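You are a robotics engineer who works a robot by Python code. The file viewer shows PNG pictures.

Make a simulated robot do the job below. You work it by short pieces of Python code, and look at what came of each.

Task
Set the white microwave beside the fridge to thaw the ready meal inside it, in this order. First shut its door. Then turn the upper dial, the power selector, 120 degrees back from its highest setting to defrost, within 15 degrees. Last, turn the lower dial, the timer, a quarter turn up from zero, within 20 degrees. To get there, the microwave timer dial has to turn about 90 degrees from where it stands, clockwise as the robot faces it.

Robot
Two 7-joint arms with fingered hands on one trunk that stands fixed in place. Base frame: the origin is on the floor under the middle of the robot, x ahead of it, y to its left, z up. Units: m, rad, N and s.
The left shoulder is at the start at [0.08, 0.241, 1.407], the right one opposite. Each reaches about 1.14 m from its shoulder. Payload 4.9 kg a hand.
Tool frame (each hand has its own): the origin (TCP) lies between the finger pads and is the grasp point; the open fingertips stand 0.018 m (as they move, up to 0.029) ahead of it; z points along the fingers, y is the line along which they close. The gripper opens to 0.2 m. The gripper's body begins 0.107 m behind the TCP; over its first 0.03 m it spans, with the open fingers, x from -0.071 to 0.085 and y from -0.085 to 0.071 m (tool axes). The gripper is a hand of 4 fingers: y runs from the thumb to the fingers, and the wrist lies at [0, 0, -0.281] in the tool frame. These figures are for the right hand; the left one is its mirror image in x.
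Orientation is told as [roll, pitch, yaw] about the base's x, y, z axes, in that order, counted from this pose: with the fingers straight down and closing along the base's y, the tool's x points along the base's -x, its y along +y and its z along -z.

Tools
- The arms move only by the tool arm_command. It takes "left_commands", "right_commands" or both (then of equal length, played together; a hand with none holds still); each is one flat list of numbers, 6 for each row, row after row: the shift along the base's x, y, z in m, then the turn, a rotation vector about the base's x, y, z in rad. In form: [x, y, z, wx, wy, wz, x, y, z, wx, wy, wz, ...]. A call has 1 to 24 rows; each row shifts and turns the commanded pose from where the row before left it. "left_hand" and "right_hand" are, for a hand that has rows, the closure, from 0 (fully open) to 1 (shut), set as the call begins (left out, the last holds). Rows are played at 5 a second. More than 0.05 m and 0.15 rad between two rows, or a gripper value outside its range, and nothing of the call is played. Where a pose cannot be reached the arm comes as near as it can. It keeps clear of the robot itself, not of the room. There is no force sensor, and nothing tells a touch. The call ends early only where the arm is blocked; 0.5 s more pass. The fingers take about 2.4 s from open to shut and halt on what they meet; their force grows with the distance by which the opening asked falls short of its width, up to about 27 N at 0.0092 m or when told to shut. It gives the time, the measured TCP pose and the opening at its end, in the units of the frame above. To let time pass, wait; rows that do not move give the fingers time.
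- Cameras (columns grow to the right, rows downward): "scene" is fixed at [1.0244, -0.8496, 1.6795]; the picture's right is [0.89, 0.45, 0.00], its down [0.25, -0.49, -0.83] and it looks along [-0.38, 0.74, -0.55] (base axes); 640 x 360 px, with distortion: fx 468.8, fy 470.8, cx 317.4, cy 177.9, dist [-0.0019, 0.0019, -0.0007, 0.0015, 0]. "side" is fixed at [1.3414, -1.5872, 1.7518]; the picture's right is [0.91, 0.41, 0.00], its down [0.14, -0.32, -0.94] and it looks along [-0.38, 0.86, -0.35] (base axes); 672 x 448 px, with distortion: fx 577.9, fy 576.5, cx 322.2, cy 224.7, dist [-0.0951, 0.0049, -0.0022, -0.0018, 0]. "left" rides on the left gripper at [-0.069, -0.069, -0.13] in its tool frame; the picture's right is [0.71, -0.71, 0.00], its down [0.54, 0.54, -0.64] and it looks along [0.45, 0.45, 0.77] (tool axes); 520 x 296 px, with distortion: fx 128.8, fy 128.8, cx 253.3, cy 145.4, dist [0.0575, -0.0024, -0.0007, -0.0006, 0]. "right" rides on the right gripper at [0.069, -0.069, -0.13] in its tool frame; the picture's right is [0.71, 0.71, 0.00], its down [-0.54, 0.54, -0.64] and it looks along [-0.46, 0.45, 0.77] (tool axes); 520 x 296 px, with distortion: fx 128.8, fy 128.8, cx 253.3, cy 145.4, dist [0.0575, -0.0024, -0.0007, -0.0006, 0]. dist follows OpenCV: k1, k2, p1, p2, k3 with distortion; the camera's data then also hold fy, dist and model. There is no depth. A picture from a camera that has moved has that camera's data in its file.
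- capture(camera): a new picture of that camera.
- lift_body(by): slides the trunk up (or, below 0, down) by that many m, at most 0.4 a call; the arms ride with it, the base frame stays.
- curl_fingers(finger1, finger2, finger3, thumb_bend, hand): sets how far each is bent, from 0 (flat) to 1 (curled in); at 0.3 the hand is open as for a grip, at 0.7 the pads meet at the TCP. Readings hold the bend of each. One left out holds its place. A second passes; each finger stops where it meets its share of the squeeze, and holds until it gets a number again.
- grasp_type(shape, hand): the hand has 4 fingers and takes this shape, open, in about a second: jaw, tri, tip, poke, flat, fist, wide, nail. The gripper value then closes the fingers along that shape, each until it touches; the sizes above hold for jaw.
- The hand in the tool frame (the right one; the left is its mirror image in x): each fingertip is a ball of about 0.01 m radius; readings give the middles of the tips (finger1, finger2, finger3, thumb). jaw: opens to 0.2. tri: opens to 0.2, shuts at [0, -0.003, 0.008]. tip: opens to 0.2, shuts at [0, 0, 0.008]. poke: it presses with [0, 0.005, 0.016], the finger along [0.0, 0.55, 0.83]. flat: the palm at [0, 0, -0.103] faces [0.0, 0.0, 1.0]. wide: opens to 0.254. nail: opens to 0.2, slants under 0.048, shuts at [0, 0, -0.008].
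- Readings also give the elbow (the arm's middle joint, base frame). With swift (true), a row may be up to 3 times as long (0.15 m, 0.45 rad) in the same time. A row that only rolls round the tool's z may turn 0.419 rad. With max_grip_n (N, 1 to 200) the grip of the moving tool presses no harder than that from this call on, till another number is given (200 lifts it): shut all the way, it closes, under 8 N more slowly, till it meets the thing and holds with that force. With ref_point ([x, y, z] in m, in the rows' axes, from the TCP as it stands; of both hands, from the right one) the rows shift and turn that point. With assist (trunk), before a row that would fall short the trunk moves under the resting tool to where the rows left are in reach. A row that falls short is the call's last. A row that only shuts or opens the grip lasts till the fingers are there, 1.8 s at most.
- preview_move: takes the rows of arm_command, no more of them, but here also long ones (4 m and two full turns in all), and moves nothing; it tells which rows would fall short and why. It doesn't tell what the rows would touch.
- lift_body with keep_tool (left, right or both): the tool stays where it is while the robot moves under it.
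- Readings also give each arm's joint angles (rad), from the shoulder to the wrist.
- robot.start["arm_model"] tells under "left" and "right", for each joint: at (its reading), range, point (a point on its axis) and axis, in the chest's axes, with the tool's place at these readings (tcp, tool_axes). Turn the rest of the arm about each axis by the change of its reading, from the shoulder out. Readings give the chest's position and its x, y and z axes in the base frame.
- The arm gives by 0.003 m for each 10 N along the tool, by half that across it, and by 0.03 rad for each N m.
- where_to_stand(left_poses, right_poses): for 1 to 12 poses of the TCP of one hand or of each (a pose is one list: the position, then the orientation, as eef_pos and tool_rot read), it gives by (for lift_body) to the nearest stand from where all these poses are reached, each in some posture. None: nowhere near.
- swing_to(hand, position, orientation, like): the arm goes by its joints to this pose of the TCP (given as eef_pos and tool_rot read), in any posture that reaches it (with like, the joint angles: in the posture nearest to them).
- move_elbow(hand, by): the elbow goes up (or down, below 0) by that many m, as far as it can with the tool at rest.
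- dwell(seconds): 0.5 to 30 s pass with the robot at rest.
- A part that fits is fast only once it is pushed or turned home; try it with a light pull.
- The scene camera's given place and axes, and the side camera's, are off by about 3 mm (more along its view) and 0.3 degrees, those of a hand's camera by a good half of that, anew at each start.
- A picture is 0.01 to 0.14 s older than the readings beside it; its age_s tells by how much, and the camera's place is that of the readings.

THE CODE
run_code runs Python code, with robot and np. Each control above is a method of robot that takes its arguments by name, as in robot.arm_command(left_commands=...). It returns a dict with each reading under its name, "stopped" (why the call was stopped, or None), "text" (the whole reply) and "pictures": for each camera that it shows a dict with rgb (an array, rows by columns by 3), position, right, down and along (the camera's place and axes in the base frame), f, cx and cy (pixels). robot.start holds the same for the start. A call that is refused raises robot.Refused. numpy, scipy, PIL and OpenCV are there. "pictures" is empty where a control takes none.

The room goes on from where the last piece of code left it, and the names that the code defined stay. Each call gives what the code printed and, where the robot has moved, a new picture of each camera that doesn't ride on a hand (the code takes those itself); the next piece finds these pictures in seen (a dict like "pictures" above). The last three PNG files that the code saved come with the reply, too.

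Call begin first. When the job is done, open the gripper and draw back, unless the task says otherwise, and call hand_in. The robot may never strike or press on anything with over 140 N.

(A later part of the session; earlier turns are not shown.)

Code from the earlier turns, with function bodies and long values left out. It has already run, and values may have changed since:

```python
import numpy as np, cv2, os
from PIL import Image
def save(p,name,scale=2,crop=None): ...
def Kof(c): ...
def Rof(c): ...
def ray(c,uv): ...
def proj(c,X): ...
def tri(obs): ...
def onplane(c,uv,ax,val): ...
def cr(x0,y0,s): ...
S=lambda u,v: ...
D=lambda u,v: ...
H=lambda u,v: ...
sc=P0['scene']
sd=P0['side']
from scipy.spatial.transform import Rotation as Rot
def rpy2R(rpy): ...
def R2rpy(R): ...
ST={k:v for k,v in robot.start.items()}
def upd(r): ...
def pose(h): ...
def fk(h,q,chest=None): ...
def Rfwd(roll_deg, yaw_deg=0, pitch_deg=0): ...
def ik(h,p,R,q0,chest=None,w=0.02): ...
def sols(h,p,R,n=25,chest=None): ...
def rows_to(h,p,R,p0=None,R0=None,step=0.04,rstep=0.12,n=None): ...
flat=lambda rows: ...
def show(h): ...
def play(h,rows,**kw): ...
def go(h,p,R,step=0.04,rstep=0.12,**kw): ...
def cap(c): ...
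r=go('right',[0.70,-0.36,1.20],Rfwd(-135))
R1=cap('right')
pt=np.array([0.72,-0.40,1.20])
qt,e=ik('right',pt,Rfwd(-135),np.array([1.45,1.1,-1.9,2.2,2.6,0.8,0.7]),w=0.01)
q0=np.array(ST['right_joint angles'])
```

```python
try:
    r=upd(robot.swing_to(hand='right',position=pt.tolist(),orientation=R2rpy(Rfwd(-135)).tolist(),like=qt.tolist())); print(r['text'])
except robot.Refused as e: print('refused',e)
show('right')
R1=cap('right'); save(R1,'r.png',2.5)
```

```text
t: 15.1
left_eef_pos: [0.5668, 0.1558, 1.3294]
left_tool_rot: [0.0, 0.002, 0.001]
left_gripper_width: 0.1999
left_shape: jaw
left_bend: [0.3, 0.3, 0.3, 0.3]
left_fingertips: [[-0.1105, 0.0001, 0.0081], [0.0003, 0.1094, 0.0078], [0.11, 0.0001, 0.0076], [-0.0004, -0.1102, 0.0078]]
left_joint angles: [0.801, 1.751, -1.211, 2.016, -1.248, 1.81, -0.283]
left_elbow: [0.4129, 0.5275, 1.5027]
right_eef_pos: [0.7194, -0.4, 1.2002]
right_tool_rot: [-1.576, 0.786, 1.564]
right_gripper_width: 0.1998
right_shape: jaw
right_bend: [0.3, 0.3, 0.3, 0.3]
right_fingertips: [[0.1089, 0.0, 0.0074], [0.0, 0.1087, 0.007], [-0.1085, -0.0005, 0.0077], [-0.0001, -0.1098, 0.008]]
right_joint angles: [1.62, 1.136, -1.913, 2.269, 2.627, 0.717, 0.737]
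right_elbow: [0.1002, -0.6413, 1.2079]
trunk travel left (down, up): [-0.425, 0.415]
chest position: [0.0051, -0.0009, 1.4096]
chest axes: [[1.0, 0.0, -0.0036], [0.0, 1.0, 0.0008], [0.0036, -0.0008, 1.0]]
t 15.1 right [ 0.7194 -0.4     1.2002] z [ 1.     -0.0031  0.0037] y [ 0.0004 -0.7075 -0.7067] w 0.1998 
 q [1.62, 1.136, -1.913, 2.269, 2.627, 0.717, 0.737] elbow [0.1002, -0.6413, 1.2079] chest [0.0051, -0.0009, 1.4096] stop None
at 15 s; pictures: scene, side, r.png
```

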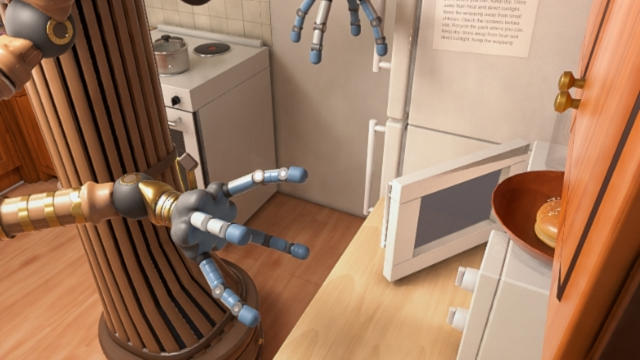

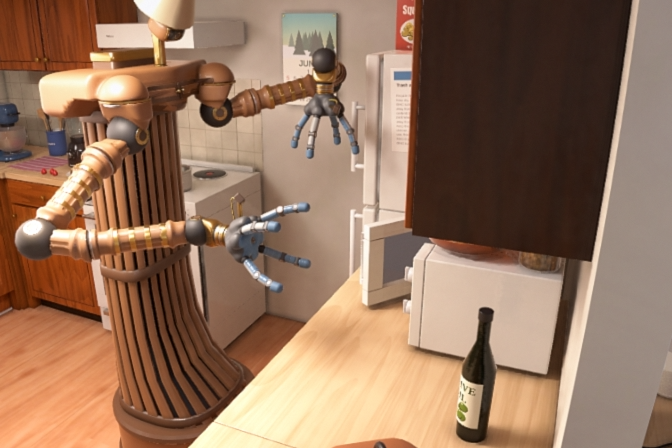

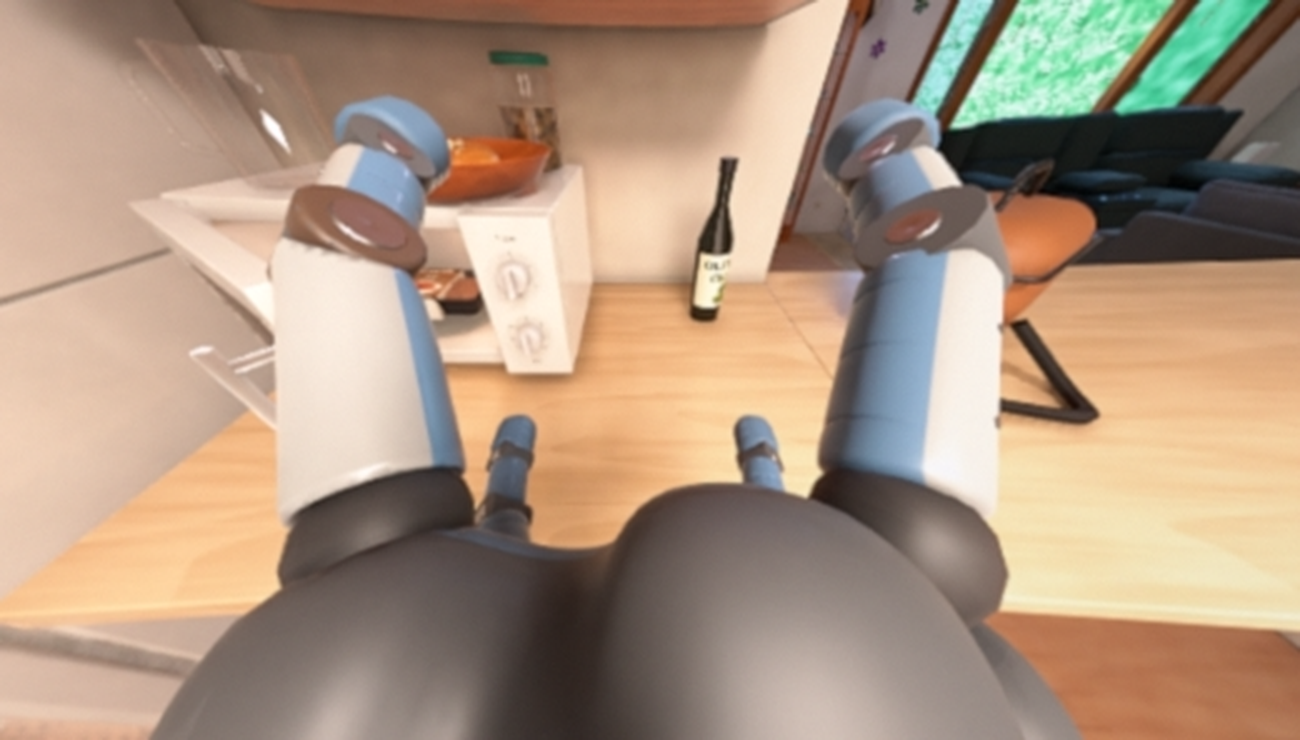

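```python
HG=np.array([1.0125,0.166])
def doorpt(a,r,off=0,z=1.157):
    a=np.radians(a); u=np.array([-np.sin(a),-np.cos(a)]); n=np.array([-np.cos(a),np.sin(a)])
    return np.r_[HG+r*u+off*n,z]
print(doorpt(35.3,0.344))
for pitch in (0,25):
  Rl=Rfwd(-45,-30,pitch); pl=doorpt(35.3,0.25,0.12)
  print(pl)
  rows=rows_to('left',pl,Rl)
  print(robot.preview_move(left_commands=flat(rows))['text'])
  q=np.array(ST['left_joint angles']); p,R=pose('left')
  for i,rw in enumerate(rows):
    p=p+rw[:3];R=Rot.from_rotvec(rw[3:]).as_matrix()@R
    q,e=ik('left',p,R,q)
    if i%3==0 or i==len(rows)-1: print(q,round(e,3),fk('left',q)[2][3],fk('left',q)[2][5])
  for a in (35,20,10,0):
    q,e=ik('left',doorpt(a,0.25,0.018),Rfwd(-45,-min(a,30),pitch),q);print(a,q,round(e,3),fk('left',q)[2][3],fk('left',q)[2][5])
```

```text
[ 0.8137 -0.1148  1.157 ]
[0.7701 0.0313 1.157 ]
every row is in reach
left fingertips at the last pose, as now bent (base frame): [[0.814, 0.096, 1.236], [0.814, 0.096, 1.081], [0.736, -0.039, 1.08], [0.736, -0.039, 1.236]]
[ 0.8221  1.7028 -1.2175  2.0479 -1.3479  1.7265 -0.2824] 0.0 [0.4068 0.5362 1.4841] [0.5566 0.1659 1.5961]
[ 0.8981  1.5538 -1.25    2.1936 -1.6727  1.4874 -0.2194] 0.0 [0.3875 0.5648 1.4164] [0.5262 0.1916 1.5331]
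[ 0.9628  1.3467 -1.3625  2.2971 -2.1051  1.2619 -0.1535] 0.0 [0.3615 0.5758 1.3199] [0.5046 0.2058 1.4415]
[ 1.0227  1.057  -1.516   2.2926 -2.599   1.0105 -0.1458] 0.0 [0.3171 0.5515 1.1931] [0.4993 0.2039 1.3277]
[ 1.071   0.5236 -1.4893  2.1334 -2.8623  0.6612 -0.5082] 0.0 [0.2233 0.419  1.025 ] [0.5159 0.183  1.2006]
[ 1.0605  0.3955 -1.4543  2.0445 -2.8623  0.4853 -0.6357] 0.0 [0.2008 0.3741 0.9997] [0.527  0.1716 1.157 ]
35 [ 0.4912  0.4204 -0.9318  1.7873 -2.8623  0.4512 -0.6997] 0.001 [0.2751 0.3073 1.0123] [0.6113 0.1119 1.157 ]
20 [-0.8547  0.4862  0.6996  1.6123 -2.8623  0.4831 -1.3406] 0.003 [0.2541 0.0786 1.0296] [0.6464 0.0335 1.1568]
10 [-1.1116  0.8204  1.2068  1.4398 -2.8623  0.3317 -1.8051] 0.001 [ 0.2624 -0.0453  1.1159] [ 0.6749 -0.0283  1.157 ]
0 [-1.0574  0.9885  1.2878  1.1993 -2.8623  0.0541 -1.9938] 0.0 [ 0.2994 -0.0717  1.1738] [ 0.7138 -0.084   1.157 ]
[0.7701 0.0313 1.157 ]
every row is in reach
left fingertips at the last pose, as now bent (base frame): [[0.842, 0.08, 1.226], [0.785, 0.113, 1.085], [0.707, -0.022, 1.084], [0.764, -0.055, 1.225]]
[ 0.8116  1.6995 -1.2304  2.037  -1.3609  1.7192 -0.2779] 0.0 [0.4103 0.5329 1.4821] [0.5621 0.1624 1.5911]
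[ 0.8552  1.5419 -1.3009  2.146  -1.7303  1.4577 -0.1913] 0.0 [0.4016 0.5508 1.4091] [0.5471 0.1763 1.5127]
[ 0.8814  1.3231 -1.4332  2.1953 -2.2152  1.216  -0.0884] 0.0 [0.3865 0.5491 1.3069] [0.5402 0.1765 1.4053]
[ 0.8874  1.0147 -1.5486  2.1096 -2.758   0.9459 -0.0273] 0.0 [0.3506 0.5085 1.1756] [0.5497 0.1585 1.2756]
35 [ 0.6479  1.0745 -1.4559  1.8348 -2.7394  0.87   -0.0077] 0.0 [0.4185 0.4456 1.2022] [0.634  0.0987 1.2756]
20 [ 0.4602  1.278  -1.5785  1.6492 -2.8623  0.9281  0.4069] 0.002 [0.4801 0.3926 1.2815] [0.6711 0.0243 1.2757]
10 [ 0.3038  1.3941 -1.6667  1.4736 -2.8623  1.0195  0.6426] 0.0 [0.5098 0.3316 1.3284] [ 0.7008 -0.0329  1.2756]
0 [ 0.147   1.394  -1.6337  1.2365 -2.8558  1.0988  0.6917] 0.0 [0.5192 0.263  1.3296] [ 0.74   -0.084   1.2755]
at 15 s; pictures: scene, side
```

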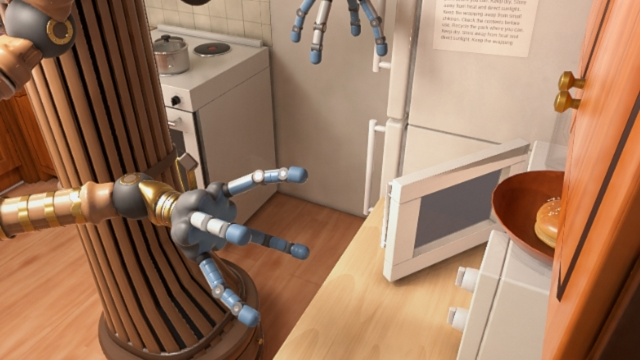

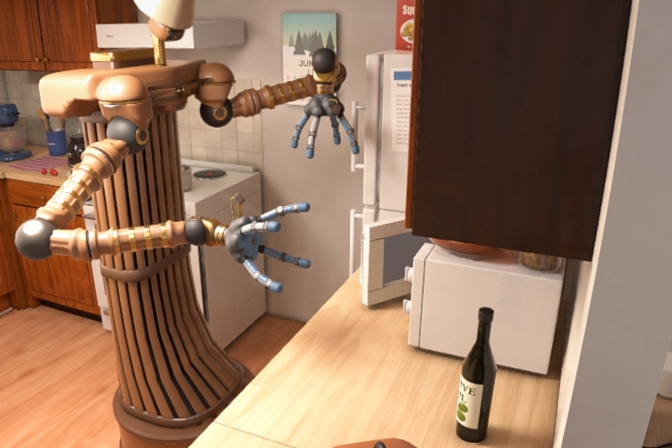

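```python
pL,RL=pose('left')
rows=rows_to('left',[0.40,0.36,1.33],RL)
t=robot.preview_move(left_commands=flat(rows))['text'];print(t)
if 'every row' in t: go('left',[0.40,0.36,1.33],RL)
q=np.array(ST['right_joint angles'])
way=[(np.array([0.68,-0.2,1.26]),Rfwd(-135,0,20)),(np.array([0.72,0.0,1.24]),Rfwd(-135,-5,25)),(doorpt(35.3,0.22,0.07),Rfwd(-135,-8,25))]+[(doorpt(a,0.22,0.018),Rfwd(-135,-8*a/35,25*a/35+8*(1-a/35))) for a in (35,20,10,0)]
p0,R0_=pose('right');allr=[]
for p,R in way:
    rr=rows_to('right',p,R,p0,R0_)
    for rw in rr:
        p0=p0+rw[:3];R0_=Rot.from_rotvec(rw[3:]).as_matrix()@R0_
        q,e=ik('right',p0,R0_,q)
    allr+=rows_to('right',p,R,*(prev if allr else pose('right')),n=2); prev=(p,R)
    print(p,q,round(e,3),fk('right',q)[2][3])
print(robot.preview_move(right_commands=flat(allr))['text'])
```

```text
every row is in reach
left fingertips at the last pose, as now bent (base frame): [[0.509, 0.361, 1.323], [0.399, 0.471, 1.323], [0.289, 0.361, 1.323], [0.399, 0.251, 1.323]]
t 16.9 left [0.3991 0.3627 1.3286] z [ 0.002 -0.004 -1.   ] y [ 0.003  1.    -0.004] w 0.1999 
 q [1.543, 1.806, -1.077, 2.384, -1.047, 1.714, -0.632] elbow [0.1317, 0.6697, 1.5275] chest [0.0012, 0.0001, 1.4066] stop None
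[ 0.68 -0.2   1.26] [ 0.8497  2.1642 -2.3524  2.5081  2.8623  1.2637  1.7392] 0.73 [ 0.3505 -0.5131  1.6339]
[0.72 0.   1.24] [ 0.1105  0.6125 -0.8537  2.1712  2.7656  1.7814 -0.1008] 0.0 [ 0.3565 -0.2414  1.0577]
[0.8282 0.0269 1.157 ] [ 0.0686  0.6478 -0.8413  1.7953  2.743   1.5137  0.0668] 0.0 [ 0.3686 -0.2308  1.0681]
[ 0.8716 -0.0039  1.157 ] [ 0.1085  0.6817 -0.8119  1.7211  2.7975  1.4303  0.0435] 0.0 [ 0.3806 -0.2446  1.0788]
[ 0.9203 -0.0346  1.157 ] [ 0.1958  0.668  -0.8306  1.6515  2.7731  1.1755  0.0351] 0.0 [ 0.3744 -0.2698  1.0743]
[ 0.9566 -0.0475  1.157 ] [ 0.226   0.6822 -0.8345  1.5623  2.7459  0.9962  0.0639] 0.0 [ 0.3779 -0.2797  1.0785]
[ 0.9945 -0.054   1.157 ] [ 0.2274  0.7127 -0.8272  1.4391  2.6907  0.8135  0.1309] 0.0 [ 0.3876 -0.2827  1.0881]
right hand would fall short: row 1, 2, 3, 4, 5, 6, 7, 8, 9, 10, 11, 12, 13, 14 (row 1: joint 5 at its end (1 is at the shoulder); short by 0.007 m and 0.017 rad; another posture of the arm reaches the last pose; with assist the robot looks for a place from which the rows are in reach)
right fingertips at the last pose, as now bent (base frame): [[1.016, -0.132, 1.23], [0.995, -0.132, 1.077], [0.994, 0.022, 1.077], [1.016, 0.023, 1.231]]
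at 17 s; pictures: scene, side
```

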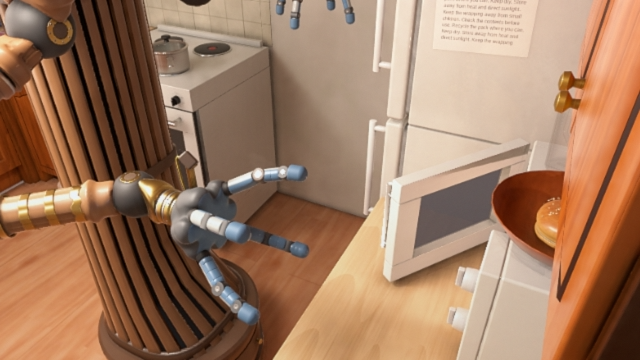

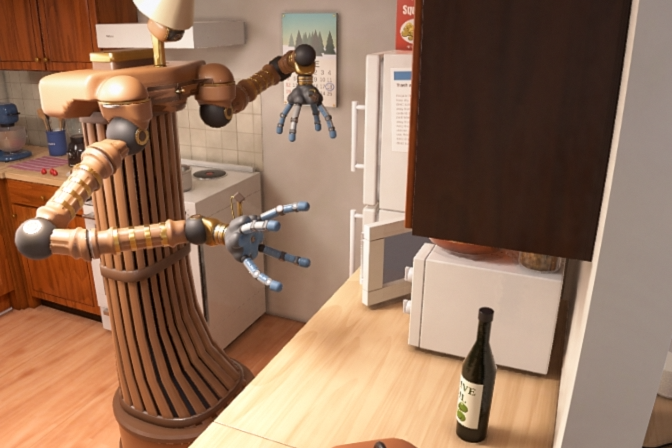

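```python
def waysrows(h,way,**kw):
    p0,R0=pose(h);rows=[]
    for p,R in way:
        rows+=rows_to(h,p,R,p0,R0,**kw);p0,R0=np.array(p),R
    return rows
for pitch in (0,8):
  for yaw in (-10,-20):
    way=[(np.array([0.72,-0.2,1.20]),Rfwd(-135,0,0)),(np.array([0.73,0.06,1.19]),Rfwd(-135,yaw/2,pitch)),(doorpt(35.3,0.19,0.07),Rfwd(-135,yaw,pitch))]+[(doorpt(a,0.19,0.018),Rfwd(-135,yaw*a/35,pitch)) for a in (35,20,10,0)]
    q=np.array(ST['right_joint angles']);p0,R0_=pose('right')
    for p,R in way:
        for rw in rows_to('right',p,R,p0,R0_):
            p0=p0+rw[:3];R0_=Rot.from_rotvec(rw[3:]).as_matrix()@R0_
            q,e=ik('right',p0,R0_,q)
        print(p,q,round(e,3),fk('right',q)[2][3])
    print(pitch,yaw,robot.preview_move(right_commands=flat(waysrows('right',way,n=3)))['text'])
```

```text
[ 0.72 -0.2   1.2 ] [ 1.1986  0.9481 -1.8833  2.3162  2.5831  1.1563  0.5496] 0.0 [ 0.2409 -0.5588  1.1363]
[0.73 0.06 1.19] [ 0.3579  0.7976 -1.5494  1.9763  2.415   1.5847  0.491 ] 0.0 [ 0.39   -0.3152  1.0964]
[0.8456 0.0514 1.157 ] [ 0.2446  0.8673 -1.4292  1.6271  2.4595  1.4533  0.6386] 0.0 [ 0.4195 -0.2854  1.1234]
[0.8888 0.0207 1.157 ] [ 0.2813  0.8963 -1.4126  1.5601  2.4891  1.3579  0.6643] 0.0 [ 0.4258 -0.3005  1.1341]
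[ 0.9306 -0.0064  1.157 ] [ 0.3529  0.9285 -1.4209  1.516   2.5288  1.1851  0.6896] 0.0 [ 0.4286 -0.3283  1.1453]
[ 0.9618 -0.018   1.157 ] [ 0.3703  0.9593 -1.4168  1.4521  2.5515  1.0653  0.718 ] 0.0 [ 0.4345 -0.3374  1.1568]
[ 0.9945 -0.024   1.157 ] [ 0.3639  0.9948 -1.4072  1.3625  2.5657  0.9434  0.7564] 0.0 [ 0.4433 -0.3383  1.1704]
0 -10 every row is in reach
right fingertips at the last pose, as now bent (base frame): [[1.005, -0.102, 1.232], [1.005, -0.102, 1.078], [1.004, 0.052, 1.078], [1.005, 0.053, 1.232]]
[ 0.72 -0.2   1.2 ] [ 1.1986  0.9481 -1.8833  2.3162  2.5831  1.1563  0.5496] 0.0 [ 0.2409 -0.5588  1.1363]
[0.73 0.06 1.19] [ 0.2824  0.799  -1.5057  1.9249  2.3858  1.6756  0.4936] 0.0 [ 0.3963 -0.2918  1.0982]
[0.8456 0.0514 1.157 ] [ 0.1025  0.8834 -1.3474  1.4978  2.4312  1.6176  0.659 ] 0.0 [ 0.4288 -0.2375  1.1316]
[0.8888 0.0207 1.157 ] [ 0.1409  0.9083 -1.3323  1.4338  2.4581  1.5235  0.6829] 0.0 [ 0.4357 -0.2522  1.141 ]
[ 0.9306 -0.0064  1.157 ] [ 0.2765  0.9231 -1.3732  1.4599  2.5035  1.2865  0.6907] 0.0 [ 0.4339 -0.3013  1.1449]
[ 0.9618 -0.018   1.157 ] [ 0.3338  0.9499 -1.3884  1.4292  2.5362  1.1161  0.7116] 0.0 [ 0.4361 -0.3238  1.1543]
[ 0.9945 -0.024   1.157 ] [ 0.3622  0.9864 -1.395   1.3625  2.5606  0.9384  0.7469] 0.0 [ 0.4418 -0.3372  1.1676]
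0 -20 every row is in reach
right fingertips at the last pose, as now bent (base frame): [[1.005, -0.102, 1.232], [1.005, -0.102, 1.078], [1.004, 0.052, 1.078], [1.005, 0.053, 1.232]]
[ 0.72 -0.2   1.2 ] [ 1.1986  0.9481 -1.8833  2.3162  2.5831  1.1563  0.5496] 0.0 [ 0.2409 -0.5588  1.1363]
[0.73 0.06 1.19] [ 0.3296  0.8424 -1.4919  2.0136  2.6009  1.6667  0.4489] 0.0 [ 0.4063 -0.3113  1.1129]
[0.8456 0.0514 1.157 ] [ 0.2379  0.9033 -1.3904  1.6694  2.64    1.5051  0.5696] 0.0 [ 0.4304 -0.286   1.1373]
[0.8888 0.0207 1.157 ] [ 0.2767  0.9291 -1.373   1.6021  2.6728  1.405   0.5785] 0.0 [ 0.4354 -0.3018  1.1471]
[ 0.9306 -0.0064  1.157 ] [ 0.3487  0.9569 -1.3768  1.5574  2.726   1.229   0.5711] 0.0 [ 0.4367 -0.33    1.1572]
[ 0.9618 -0.018   1.157 ] [ 0.3678  0.9854 -1.3714  1.4934  2.7624  1.1058  0.5731] 0.0 [ 0.4415 -0.3395  1.1681]
[ 0.9945 -0.024   1.157 ] [ 0.3642  1.0197 -1.3622  1.4044  2.7958  0.9796  0.5805] 0.0 [ 0.4495 -0.3412  1.1815]
8 -10 every row is in reach
right fingertips at the last pose, as now bent (base frame): [[1.016, -0.102, 1.23], [0.994, -0.102, 1.077], [0.994, 0.052, 1.077], [1.015, 0.053, 1.231]]
[ 0.72 -0.2   1.2 ] [ 1.1986  0.9481 -1.8833  2.3162  2.5831  1.1563  0.5496] 0.0 [ 0.2409 -0.5588  1.1363]
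[0.73 0.06 1.19] [ 0.2577  0.8407 -1.4503  1.9623  2.5637  1.7516  0.4587] 0.0 [ 0.411  -0.2877  1.1137]
[0.8456 0.0514 1.157 ] [ 0.1019  0.9172 -1.314   1.5424  2.5965  1.6613  0.6091] 0.0 [ 0.4386 -0.2386  1.1447]
[0.8888 0.0207 1.157 ] [ 0.1418  0.9397 -1.298   1.4784  2.6246  1.5635  0.6182] 0.0 [ 0.4446 -0.2542  1.1535]
[ 0.9306 -0.0064  1.157 ] [ 0.2738  0.9497 -1.3295  1.5024  2.6857  1.3271  0.5868] 0.0 [ 0.4415 -0.3029  1.1561]
[ 0.9618 -0.018   1.157 ] [ 0.331   0.9732 -1.3402  1.471   2.7363  1.1551  0.5737] 0.0 [ 0.4427 -0.3255  1.1645]
[ 0.9945 -0.024   1.157 ] [ 0.3611  1.008  -1.3454  1.4044  2.7897  0.9752  0.5658] 0.0 [ 0.4475 -0.3393  1.1776]
8 -20 every row is in reach
right fingertips at the last pose, as now bent (base frame): [[1.016, -0.102, 1.23], [0.994, -0.102, 1.077], [0.994, 0.052, 1.077], [1.015, 0.053, 1.231]]
at 17 s; pictures: scene, side
```

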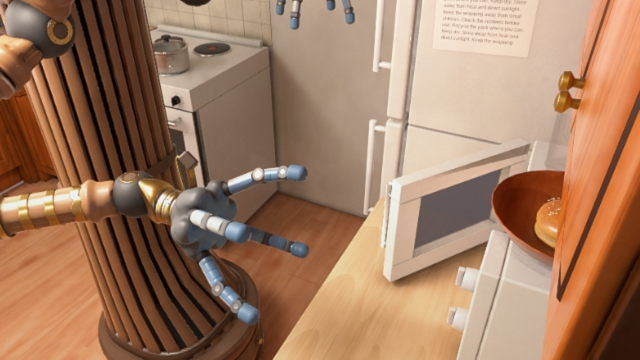

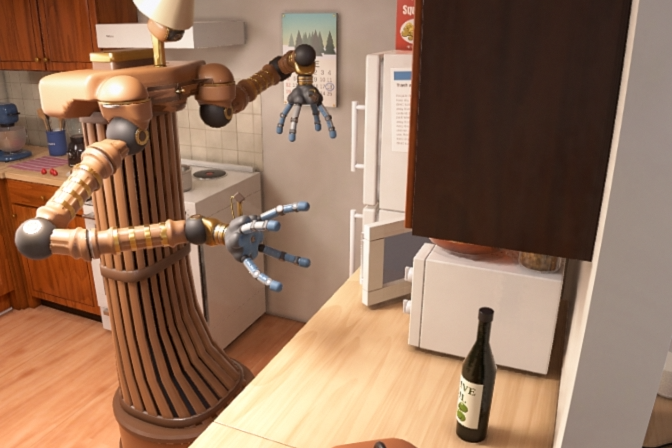

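```python
r=play('right',[np.zeros(6)]*10,right_hand=1.0,max_grip_n=10); show('right')
way=[(np.array([0.71,-0.2,1.21]),Rfwd(-135,0,0)),(np.array([0.72,0.05,1.20]),Rfwd(-135,-8,0))]
r=play('right',waysrows('right',way,step=0.03)); show('right'); print(ST['right_fingertips'])
R2=cap('right'); save(R2,'r.png',2.5)
```

```text
t 24.8 right [ 0.7191 -0.4     1.1992] z [ 1.     -0.0012  0.0016] y [ 0.0002 -0.7068 -0.7074] w 0.0 
 q [1.616, 1.141, -1.909, 2.265, 2.637, 0.716, 0.737] elbow [0.0999, -0.6389, 1.2097] chest [0.0045, -0.0003, 1.4069] stop None
t 28.6 right [0.7197 0.0495 1.2005] z [ 0.9898 -0.1427 -0.0034] y [-0.1032 -0.6993 -0.7074] w 0.0 
 q [0.346, 0.798, -1.545, 2.023, 2.391, 1.677, 0.457] elbow [0.3961, -0.3079, 1.0937] chest [0.0056, 0.0024, 1.4067] stop None
[[0.0098, -0.0009, 0.0095], [-0.0013, 0.01, 0.0096], [-0.0101, 0.0001, 0.0103], [-0.0003, -0.0113, 0.0091]]
at 29 s; pictures: scene, side, r.png
```

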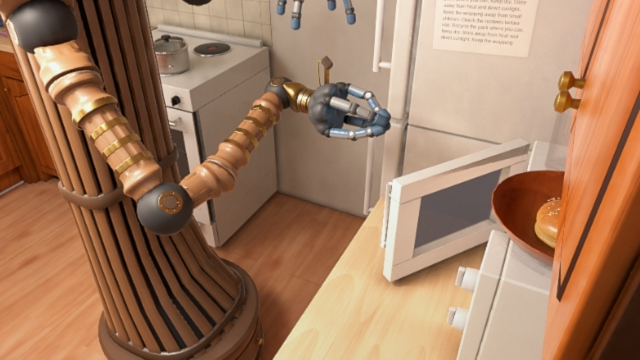

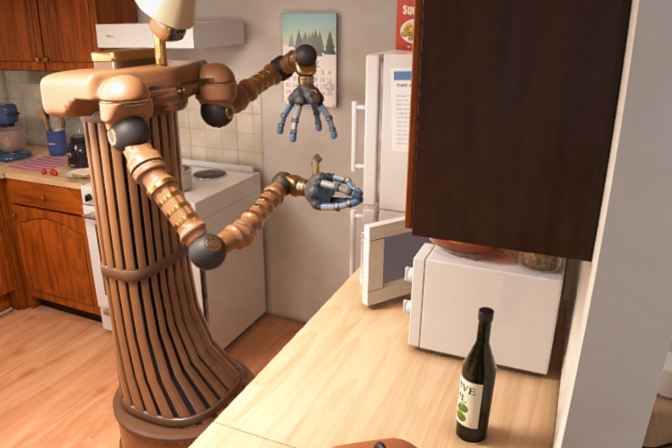

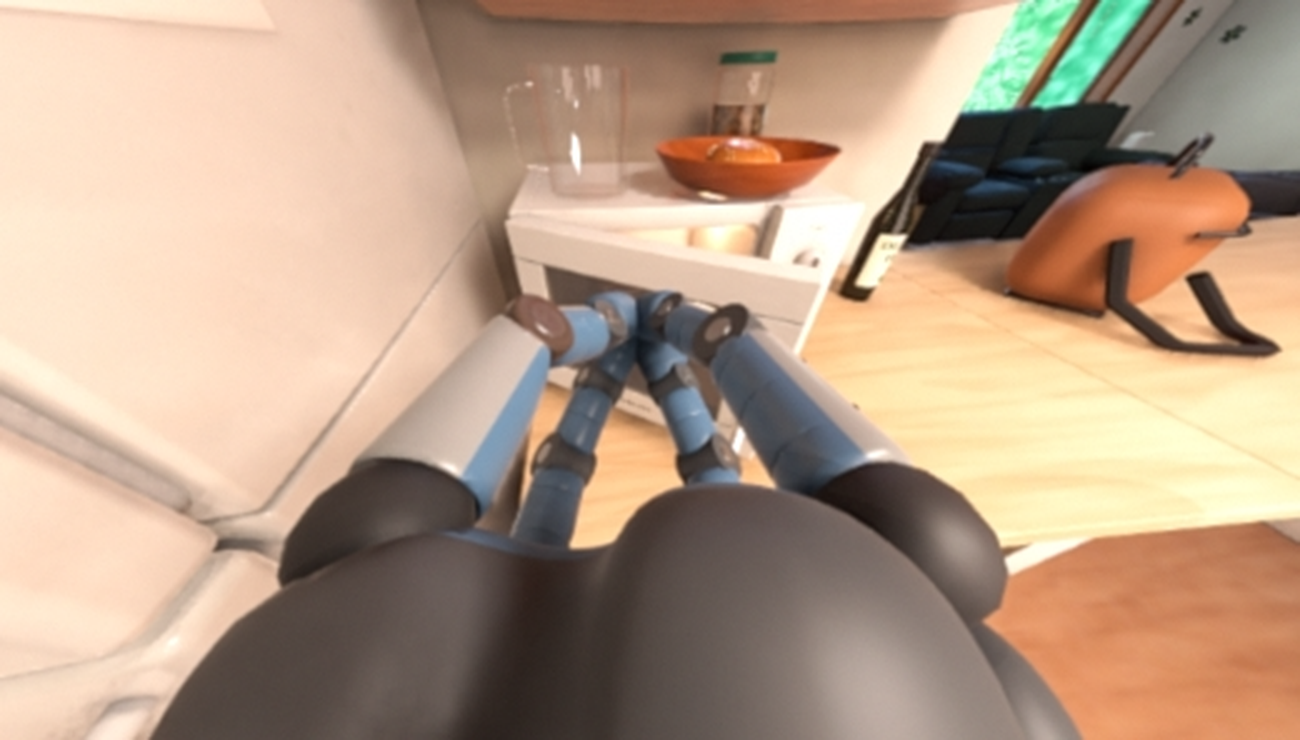

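```python
r=go('right',doorpt(35.3,0.21,0.05,1.158),Rfwd(-135,-18,0),step=0.02)
way=[(doorpt(a,0.21+0.02*(35.3-a)/35,0.021,1.158),Rfwd(-135,-18*a/35.3,0)) for a in (35.3,30,25,20,15,10)]
r=play('right',waysrows('right',way,step=0.008)); show('right'); print(ST['right_fingertips'])
R3=cap('right'); save(R3,'r.png',2.5)
```

```text
t 31.1 right [0.8507 0.0251 1.1584] z [ 0.9538 -0.3004  0.0037] y [-0.2111 -0.679  -0.7031] w 0.0 
 q [0.218, 0.862, -1.395, 1.604, 2.423, 1.569, 0.628] elbow [0.4265, -0.2776, 1.1226] chest [0.0055, 0.0038, 1.4076] stop None
t 35.4 right [ 0.9543 -0.051   1.157 ] z [ 0.9951 -0.0986 -0.002 ] y [-0.0711 -0.7032 -0.7074] w 0.0 
 q [0.447, 0.927, -1.426, 1.545, 2.538, 1.115, 0.677] elbow [0.4231, -0.3577, 1.1463] chest [0.0055, 0.0015, 1.408] stop None
[[0.0098, -0.0009, 0.0095], [-0.0013, 0.01, 0.0096], [-0.0101, 0.0001, 0.0103], [-0.0003, -0.0113, 0.0091]]
at 35 s; pictures: scene, side, r.png
```

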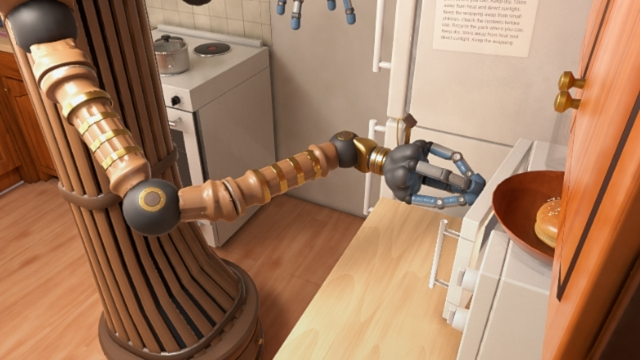

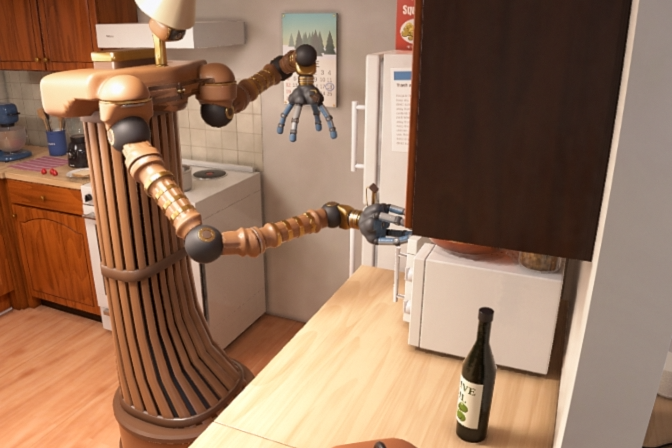

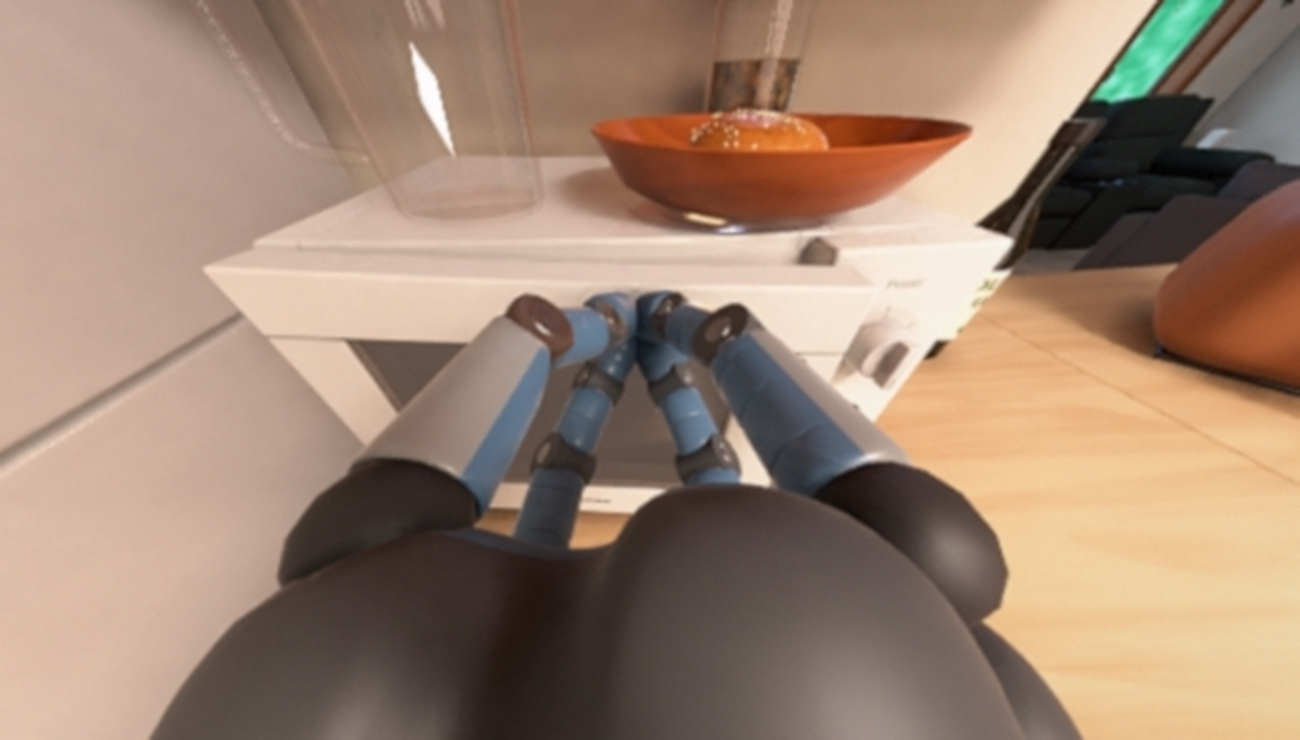

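```python
r=go('right',[0.980,-0.070,1.158],Rfwd(-135),step=0.005)
for x in (0.984,0.988,0.990):
    r=go('right',[x,-0.070,1.158],Rfwd(-135),step=0.002); print(ST['right_fingertips'])
R4=cap('right'); save(R4,'r.png',2.5)
s=cap('scene'); save(s,'s.png',5,(400,120,600,350))
```

```text
t 37.2 right [ 0.9797 -0.0722  1.1592] z [ 1.      0.0052 -0.002 ] y [ 0.0023 -0.7033 -0.7109] w 0.0 
 q [0.517, 0.96, -1.442, 1.518, 2.576, 0.935, 0.7] elbow [0.42, -0.3901, 1.1584] chest [0.0055, 0.0014, 1.4077] stop None
t 37.9 right [ 0.9821 -0.0673  1.1573] z [ 1.      0.0026 -0.0006] y [ 0.0015 -0.7096 -0.7046] w 0.0 
 q [0.503, 0.963, -1.438, 1.497, 2.569, 0.93, 0.703] elbow [0.4236, -0.3812, 1.1577] chest [0.0056, 0.0015, 1.4077] stop None
[[0.0098, -0.0009, 0.0095], [-0.0013, 0.01, 0.0096], [-0.0101, 0.0001, 0.0103], [-0.0003, -0.0113, 0.0091]]
t 39.2 right [ 0.9868 -0.0709  1.1571] z [ 1.     -0.0062  0.0016] y [-0.0033 -0.7019 -0.7123] w 0.0 
 q [0.494, 0.976, -1.44, 1.48, 2.571, 0.934, 0.726] elbow [0.4274, -0.3836, 1.158] chest [0.0034, 0.0023, 1.405] stop None
[[0.0098, -0.0009, 0.0095], [-0.0013, 0.01, 0.0096], [-0.0095, -0.0013, 0.0101], [-0.0003, -0.0113, 0.0091]]
t 39.8 right [ 0.9869 -0.071   1.1572] z [ 1.      0.0029 -0.0013] y [ 0.0012 -0.7068 -0.7074] w 0.0 
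 q [0.496, 0.977, -1.442, 1.478, 2.58, 0.923, 0.719] elbow [0.4271, -0.3823, 1.162] chest [0.003, 0.0028, 1.4061] stop None
[[0.0098, -0.0009, 0.0095], [-0.0013, 0.01, 0.0096], [-0.0095, -0.0013, 0.0101], [-0.0003, -0.0113, 0.0091]]
at 40 s; pictures: scene, side, r.png, s.png
```

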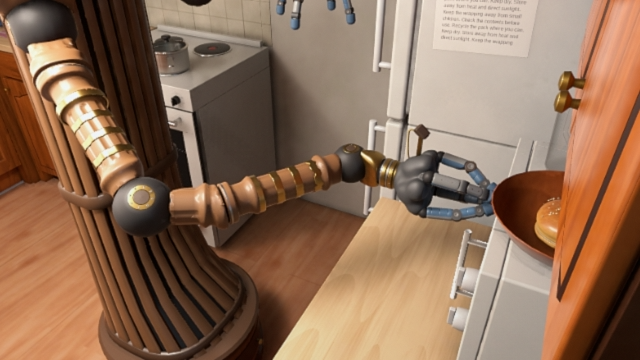

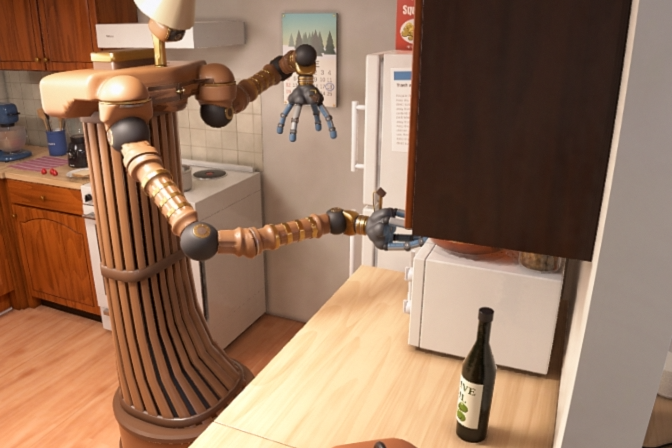

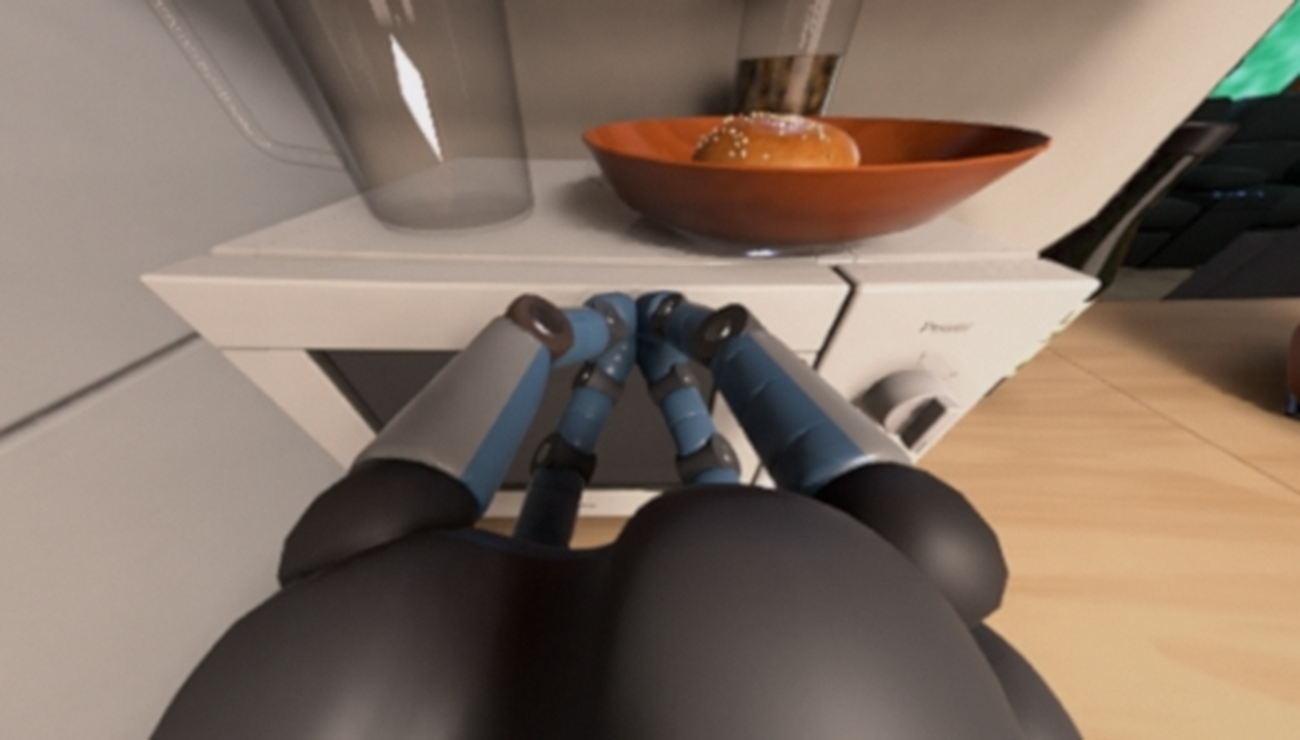

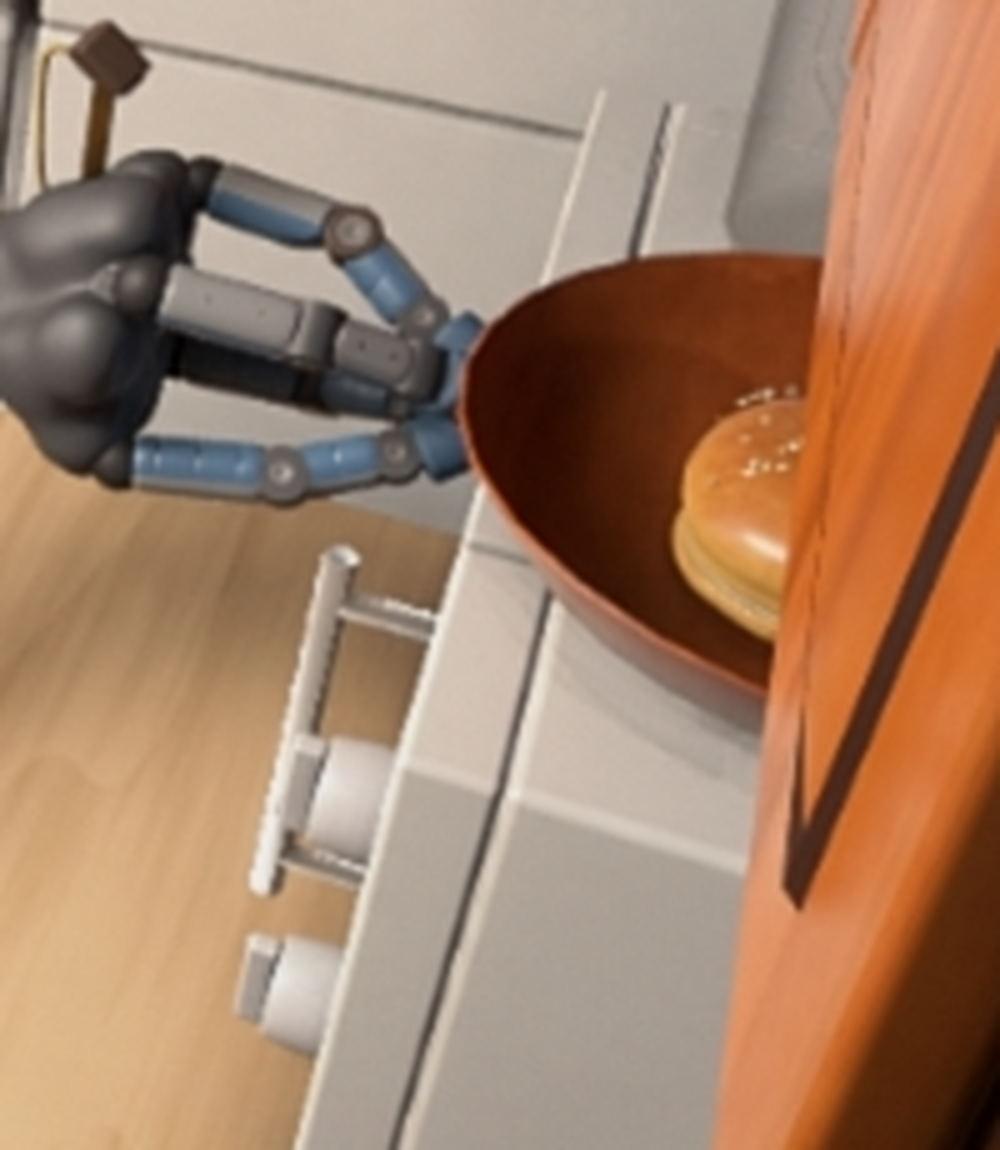

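```python
r=go('right',[0.88,-0.070,1.158],Rfwd(-135),step=0.02)
r=go('right',[0.86,-0.241,1.113],Rfwd(-135),step=0.03,right_hand=0.4)
print(ST['right_fingertips'])
R5=cap('right'); save(R5,'r.png',2.5); save(R5,'r2.png',8,(195,50,315,170))
s=cap('scene'); save(s,'s.png',5,(400,120,600,350))
```

```text
t 41.4 right [ 0.8864 -0.0704  1.1591] z [1.     0.0048 0.0016] y [ 0.0045 -0.7075 -0.7067] w 0.0 
 q [0.661, 0.873, -1.548, 1.799, 2.545, 1.073, 0.604] elbow [0.3765, -0.4201, 1.1202] chest [0.0052, 0.0007, 1.4074] stop None
t 43.0 right [ 0.8605 -0.242   1.114 ] z [ 1.     -0.0037  0.0001] y [-0.0025 -0.7075 -0.7067] w 0.1196 
 q [1.098, 0.857, -1.733, 1.878, 2.489, 0.815, 0.674] elbow [0.2703, -0.5197, 1.1096] chest [0.0046, 0.0004, 1.406] stop None
[[0.0687, 0.0002, 0.0087], [-0.0005, 0.07, 0.0079], [-0.0693, -0.0005, 0.0078], [0.0004, -0.0692, 0.0074]]
at 43 s; pictures: scene, side, r.png, r2.png, s.png
```

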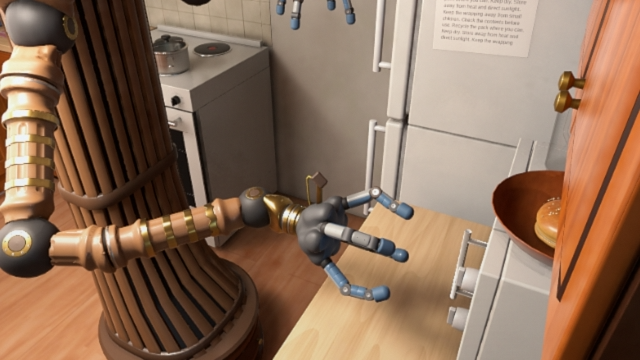

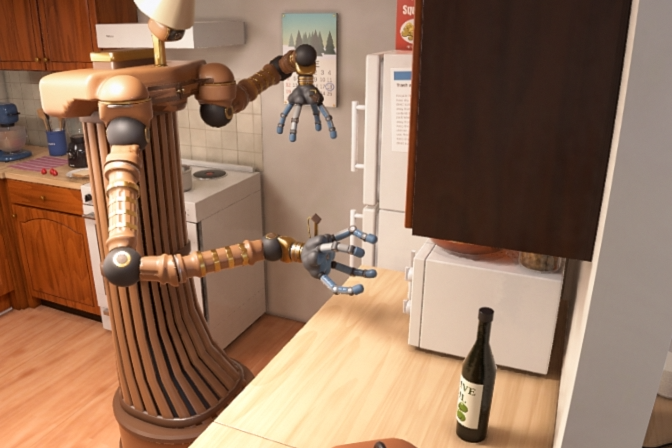

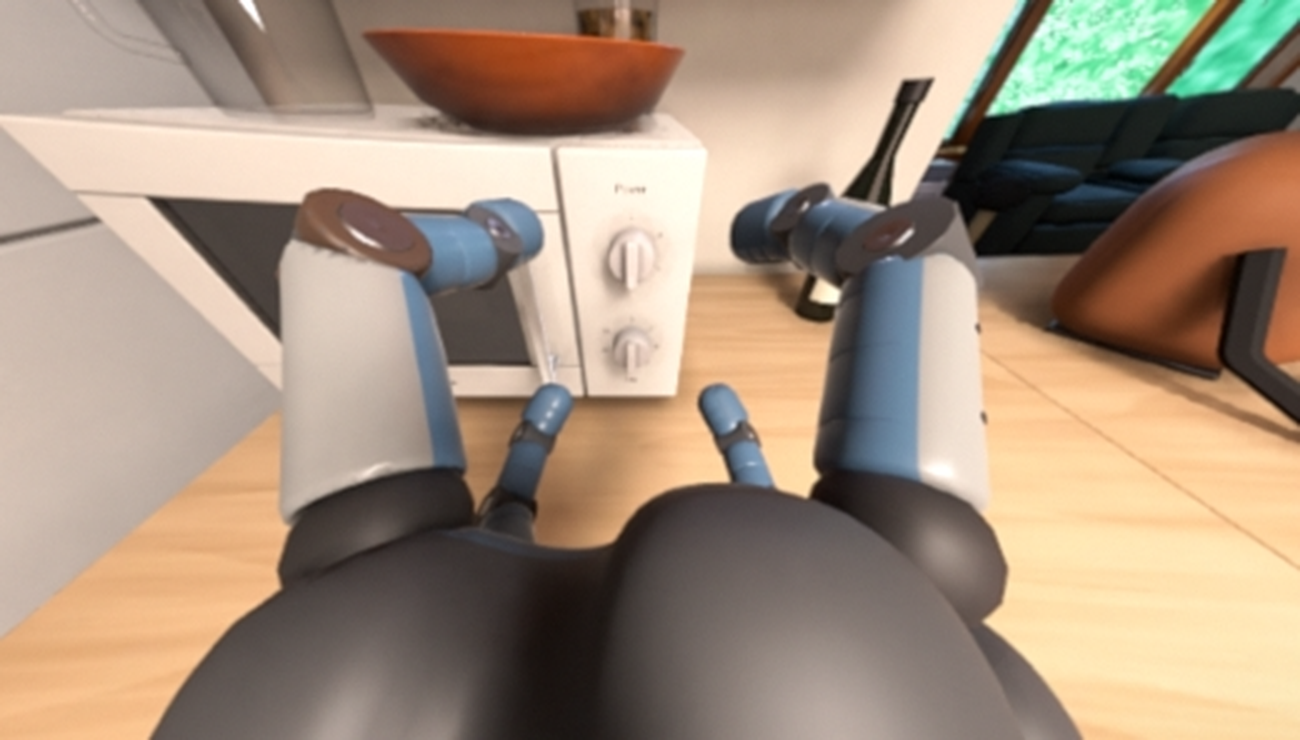

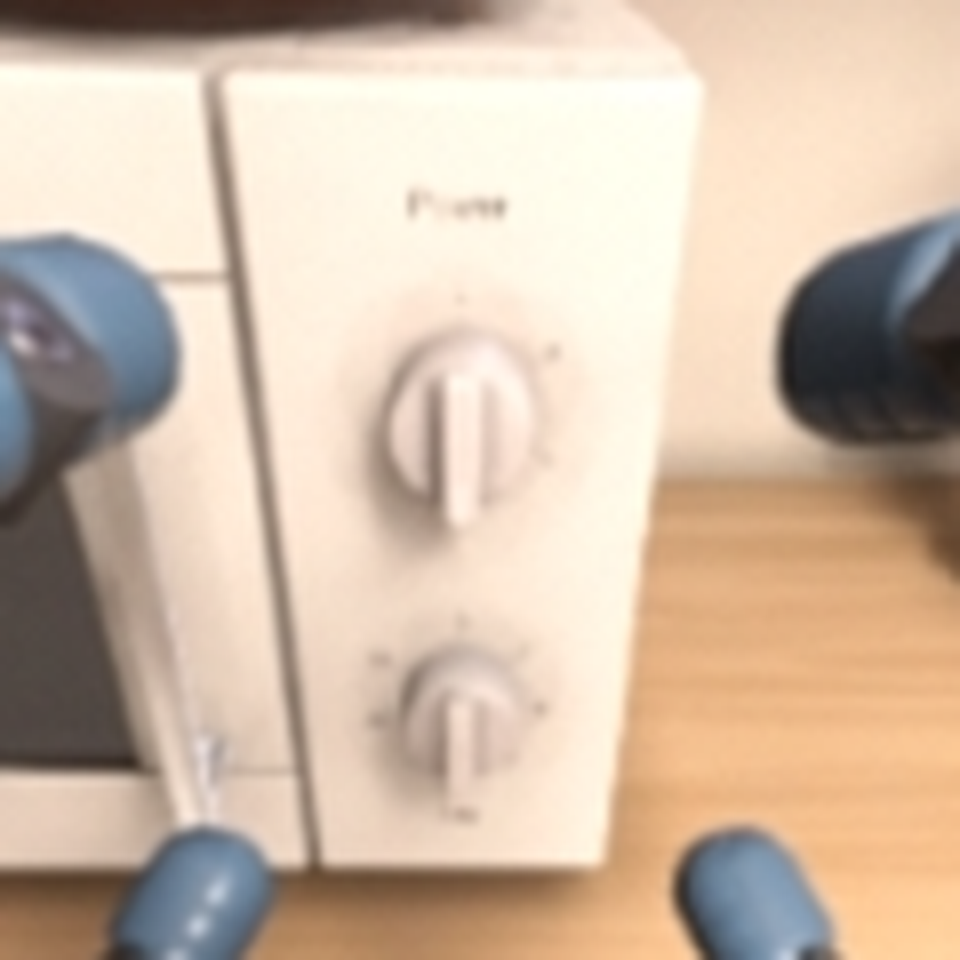

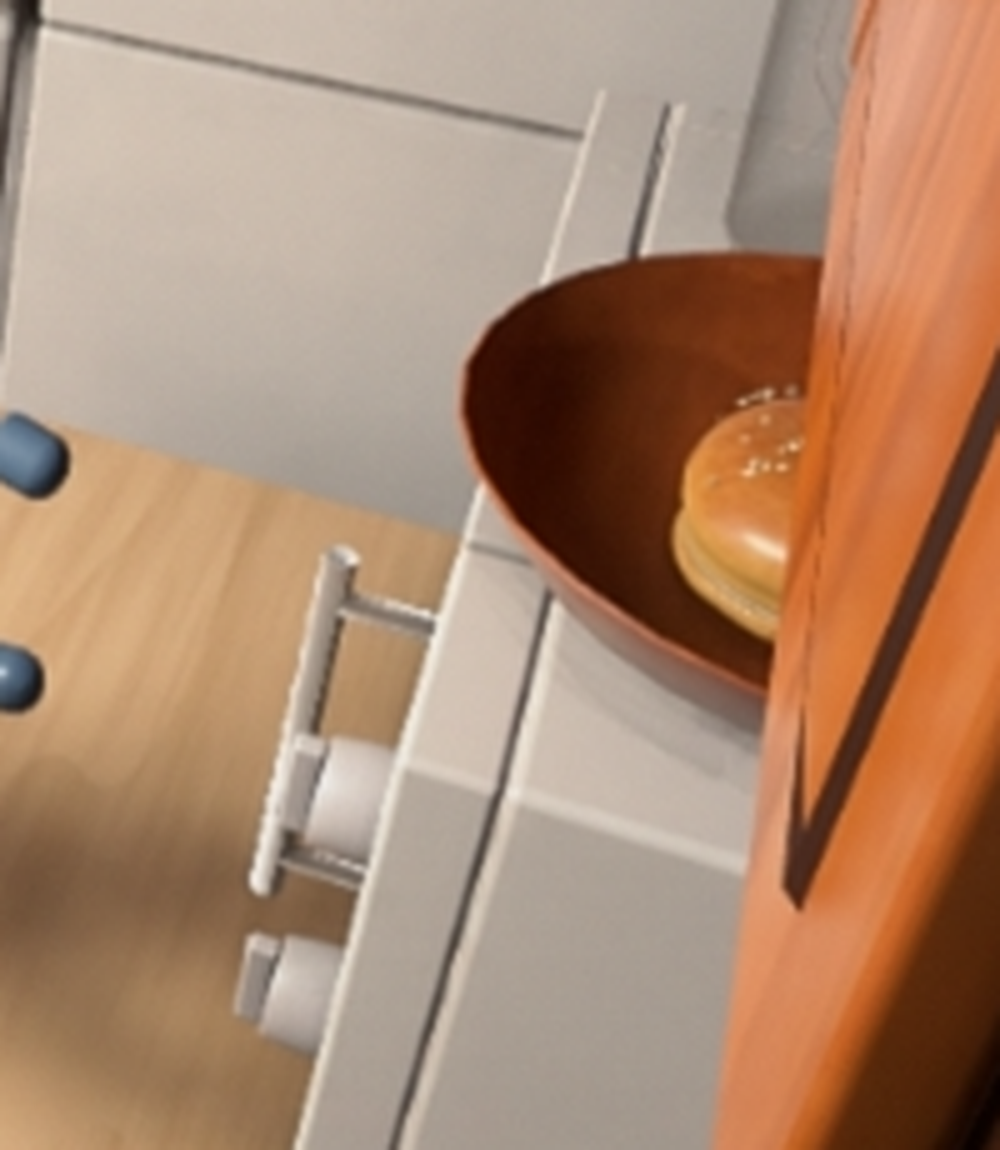

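```python
def rect(c,x,yc,zc,half=0.06,n=600,hz=None):
    hz=hz or half
    ys=np.linspace(yc+half,yc-half,n); m=int(n*hz/half); zs=np.linspace(zc+hz,zc-hz,m)
    Y,Z=np.meshgrid(ys,zs); uv=proj(c,np.c_[np.full(Y.size,x),Y.ravel(),Z.ravel()]).reshape(m,n,2).astype(np.float32)
    return cv2.remap(c['rgb'],uv[...,0],uv[...,1],cv2.INTER_CUBIC)
def stretch(im,lo=1,hi=99.5):
    a,b=np.percentile(im,(lo,hi)); return np.clip((im.astype(float)-a)/(b-a)*255,0,255).astype(np.uint8)
r=go('right',[0.935,-0.241,1.113],Rfwd(-135),step=0.02,right_hand=0.45)
R6=cap('right')
r=go('right',[0.935,-0.241,1.03],Rfwd(-135),step=0.02)
R7=cap('right'); save(R7,'r.png',2.5)
Image.fromarray(np.hstack([stretch(rect(c,1.008,-0.241,1.065,0.06,450,0.125)) for c in (R5,R6,R7)])).save('r2.png')
```

```text
t 44.3 right [ 0.936  -0.2396  1.1117] z [ 1.     -0.0071 -0.0013] y [-0.0059 -0.7075 -0.7067] w 0.1104 
 q [0.922, 0.894, -1.604, 1.662, 2.494, 0.745, 0.742] elbow [0.3214, -0.4937, 1.1291] chest [0.005, 0.0018, 1.4075] stop None
t 45.7 right [ 0.9337 -0.2386  1.0299] z [ 1.      0.0009 -0.0013] y [-0.0002 -0.7089 -0.7053] w 0.1105 
 q [0.916, 0.778, -1.606, 1.518, 2.262, 0.642, 0.89] elbow [0.3043, -0.4633, 1.0894] chest [0.0046, 0.0017, 1.4072] stop None
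at 46 s; pictures: scene, side, r.png, r2.png
```

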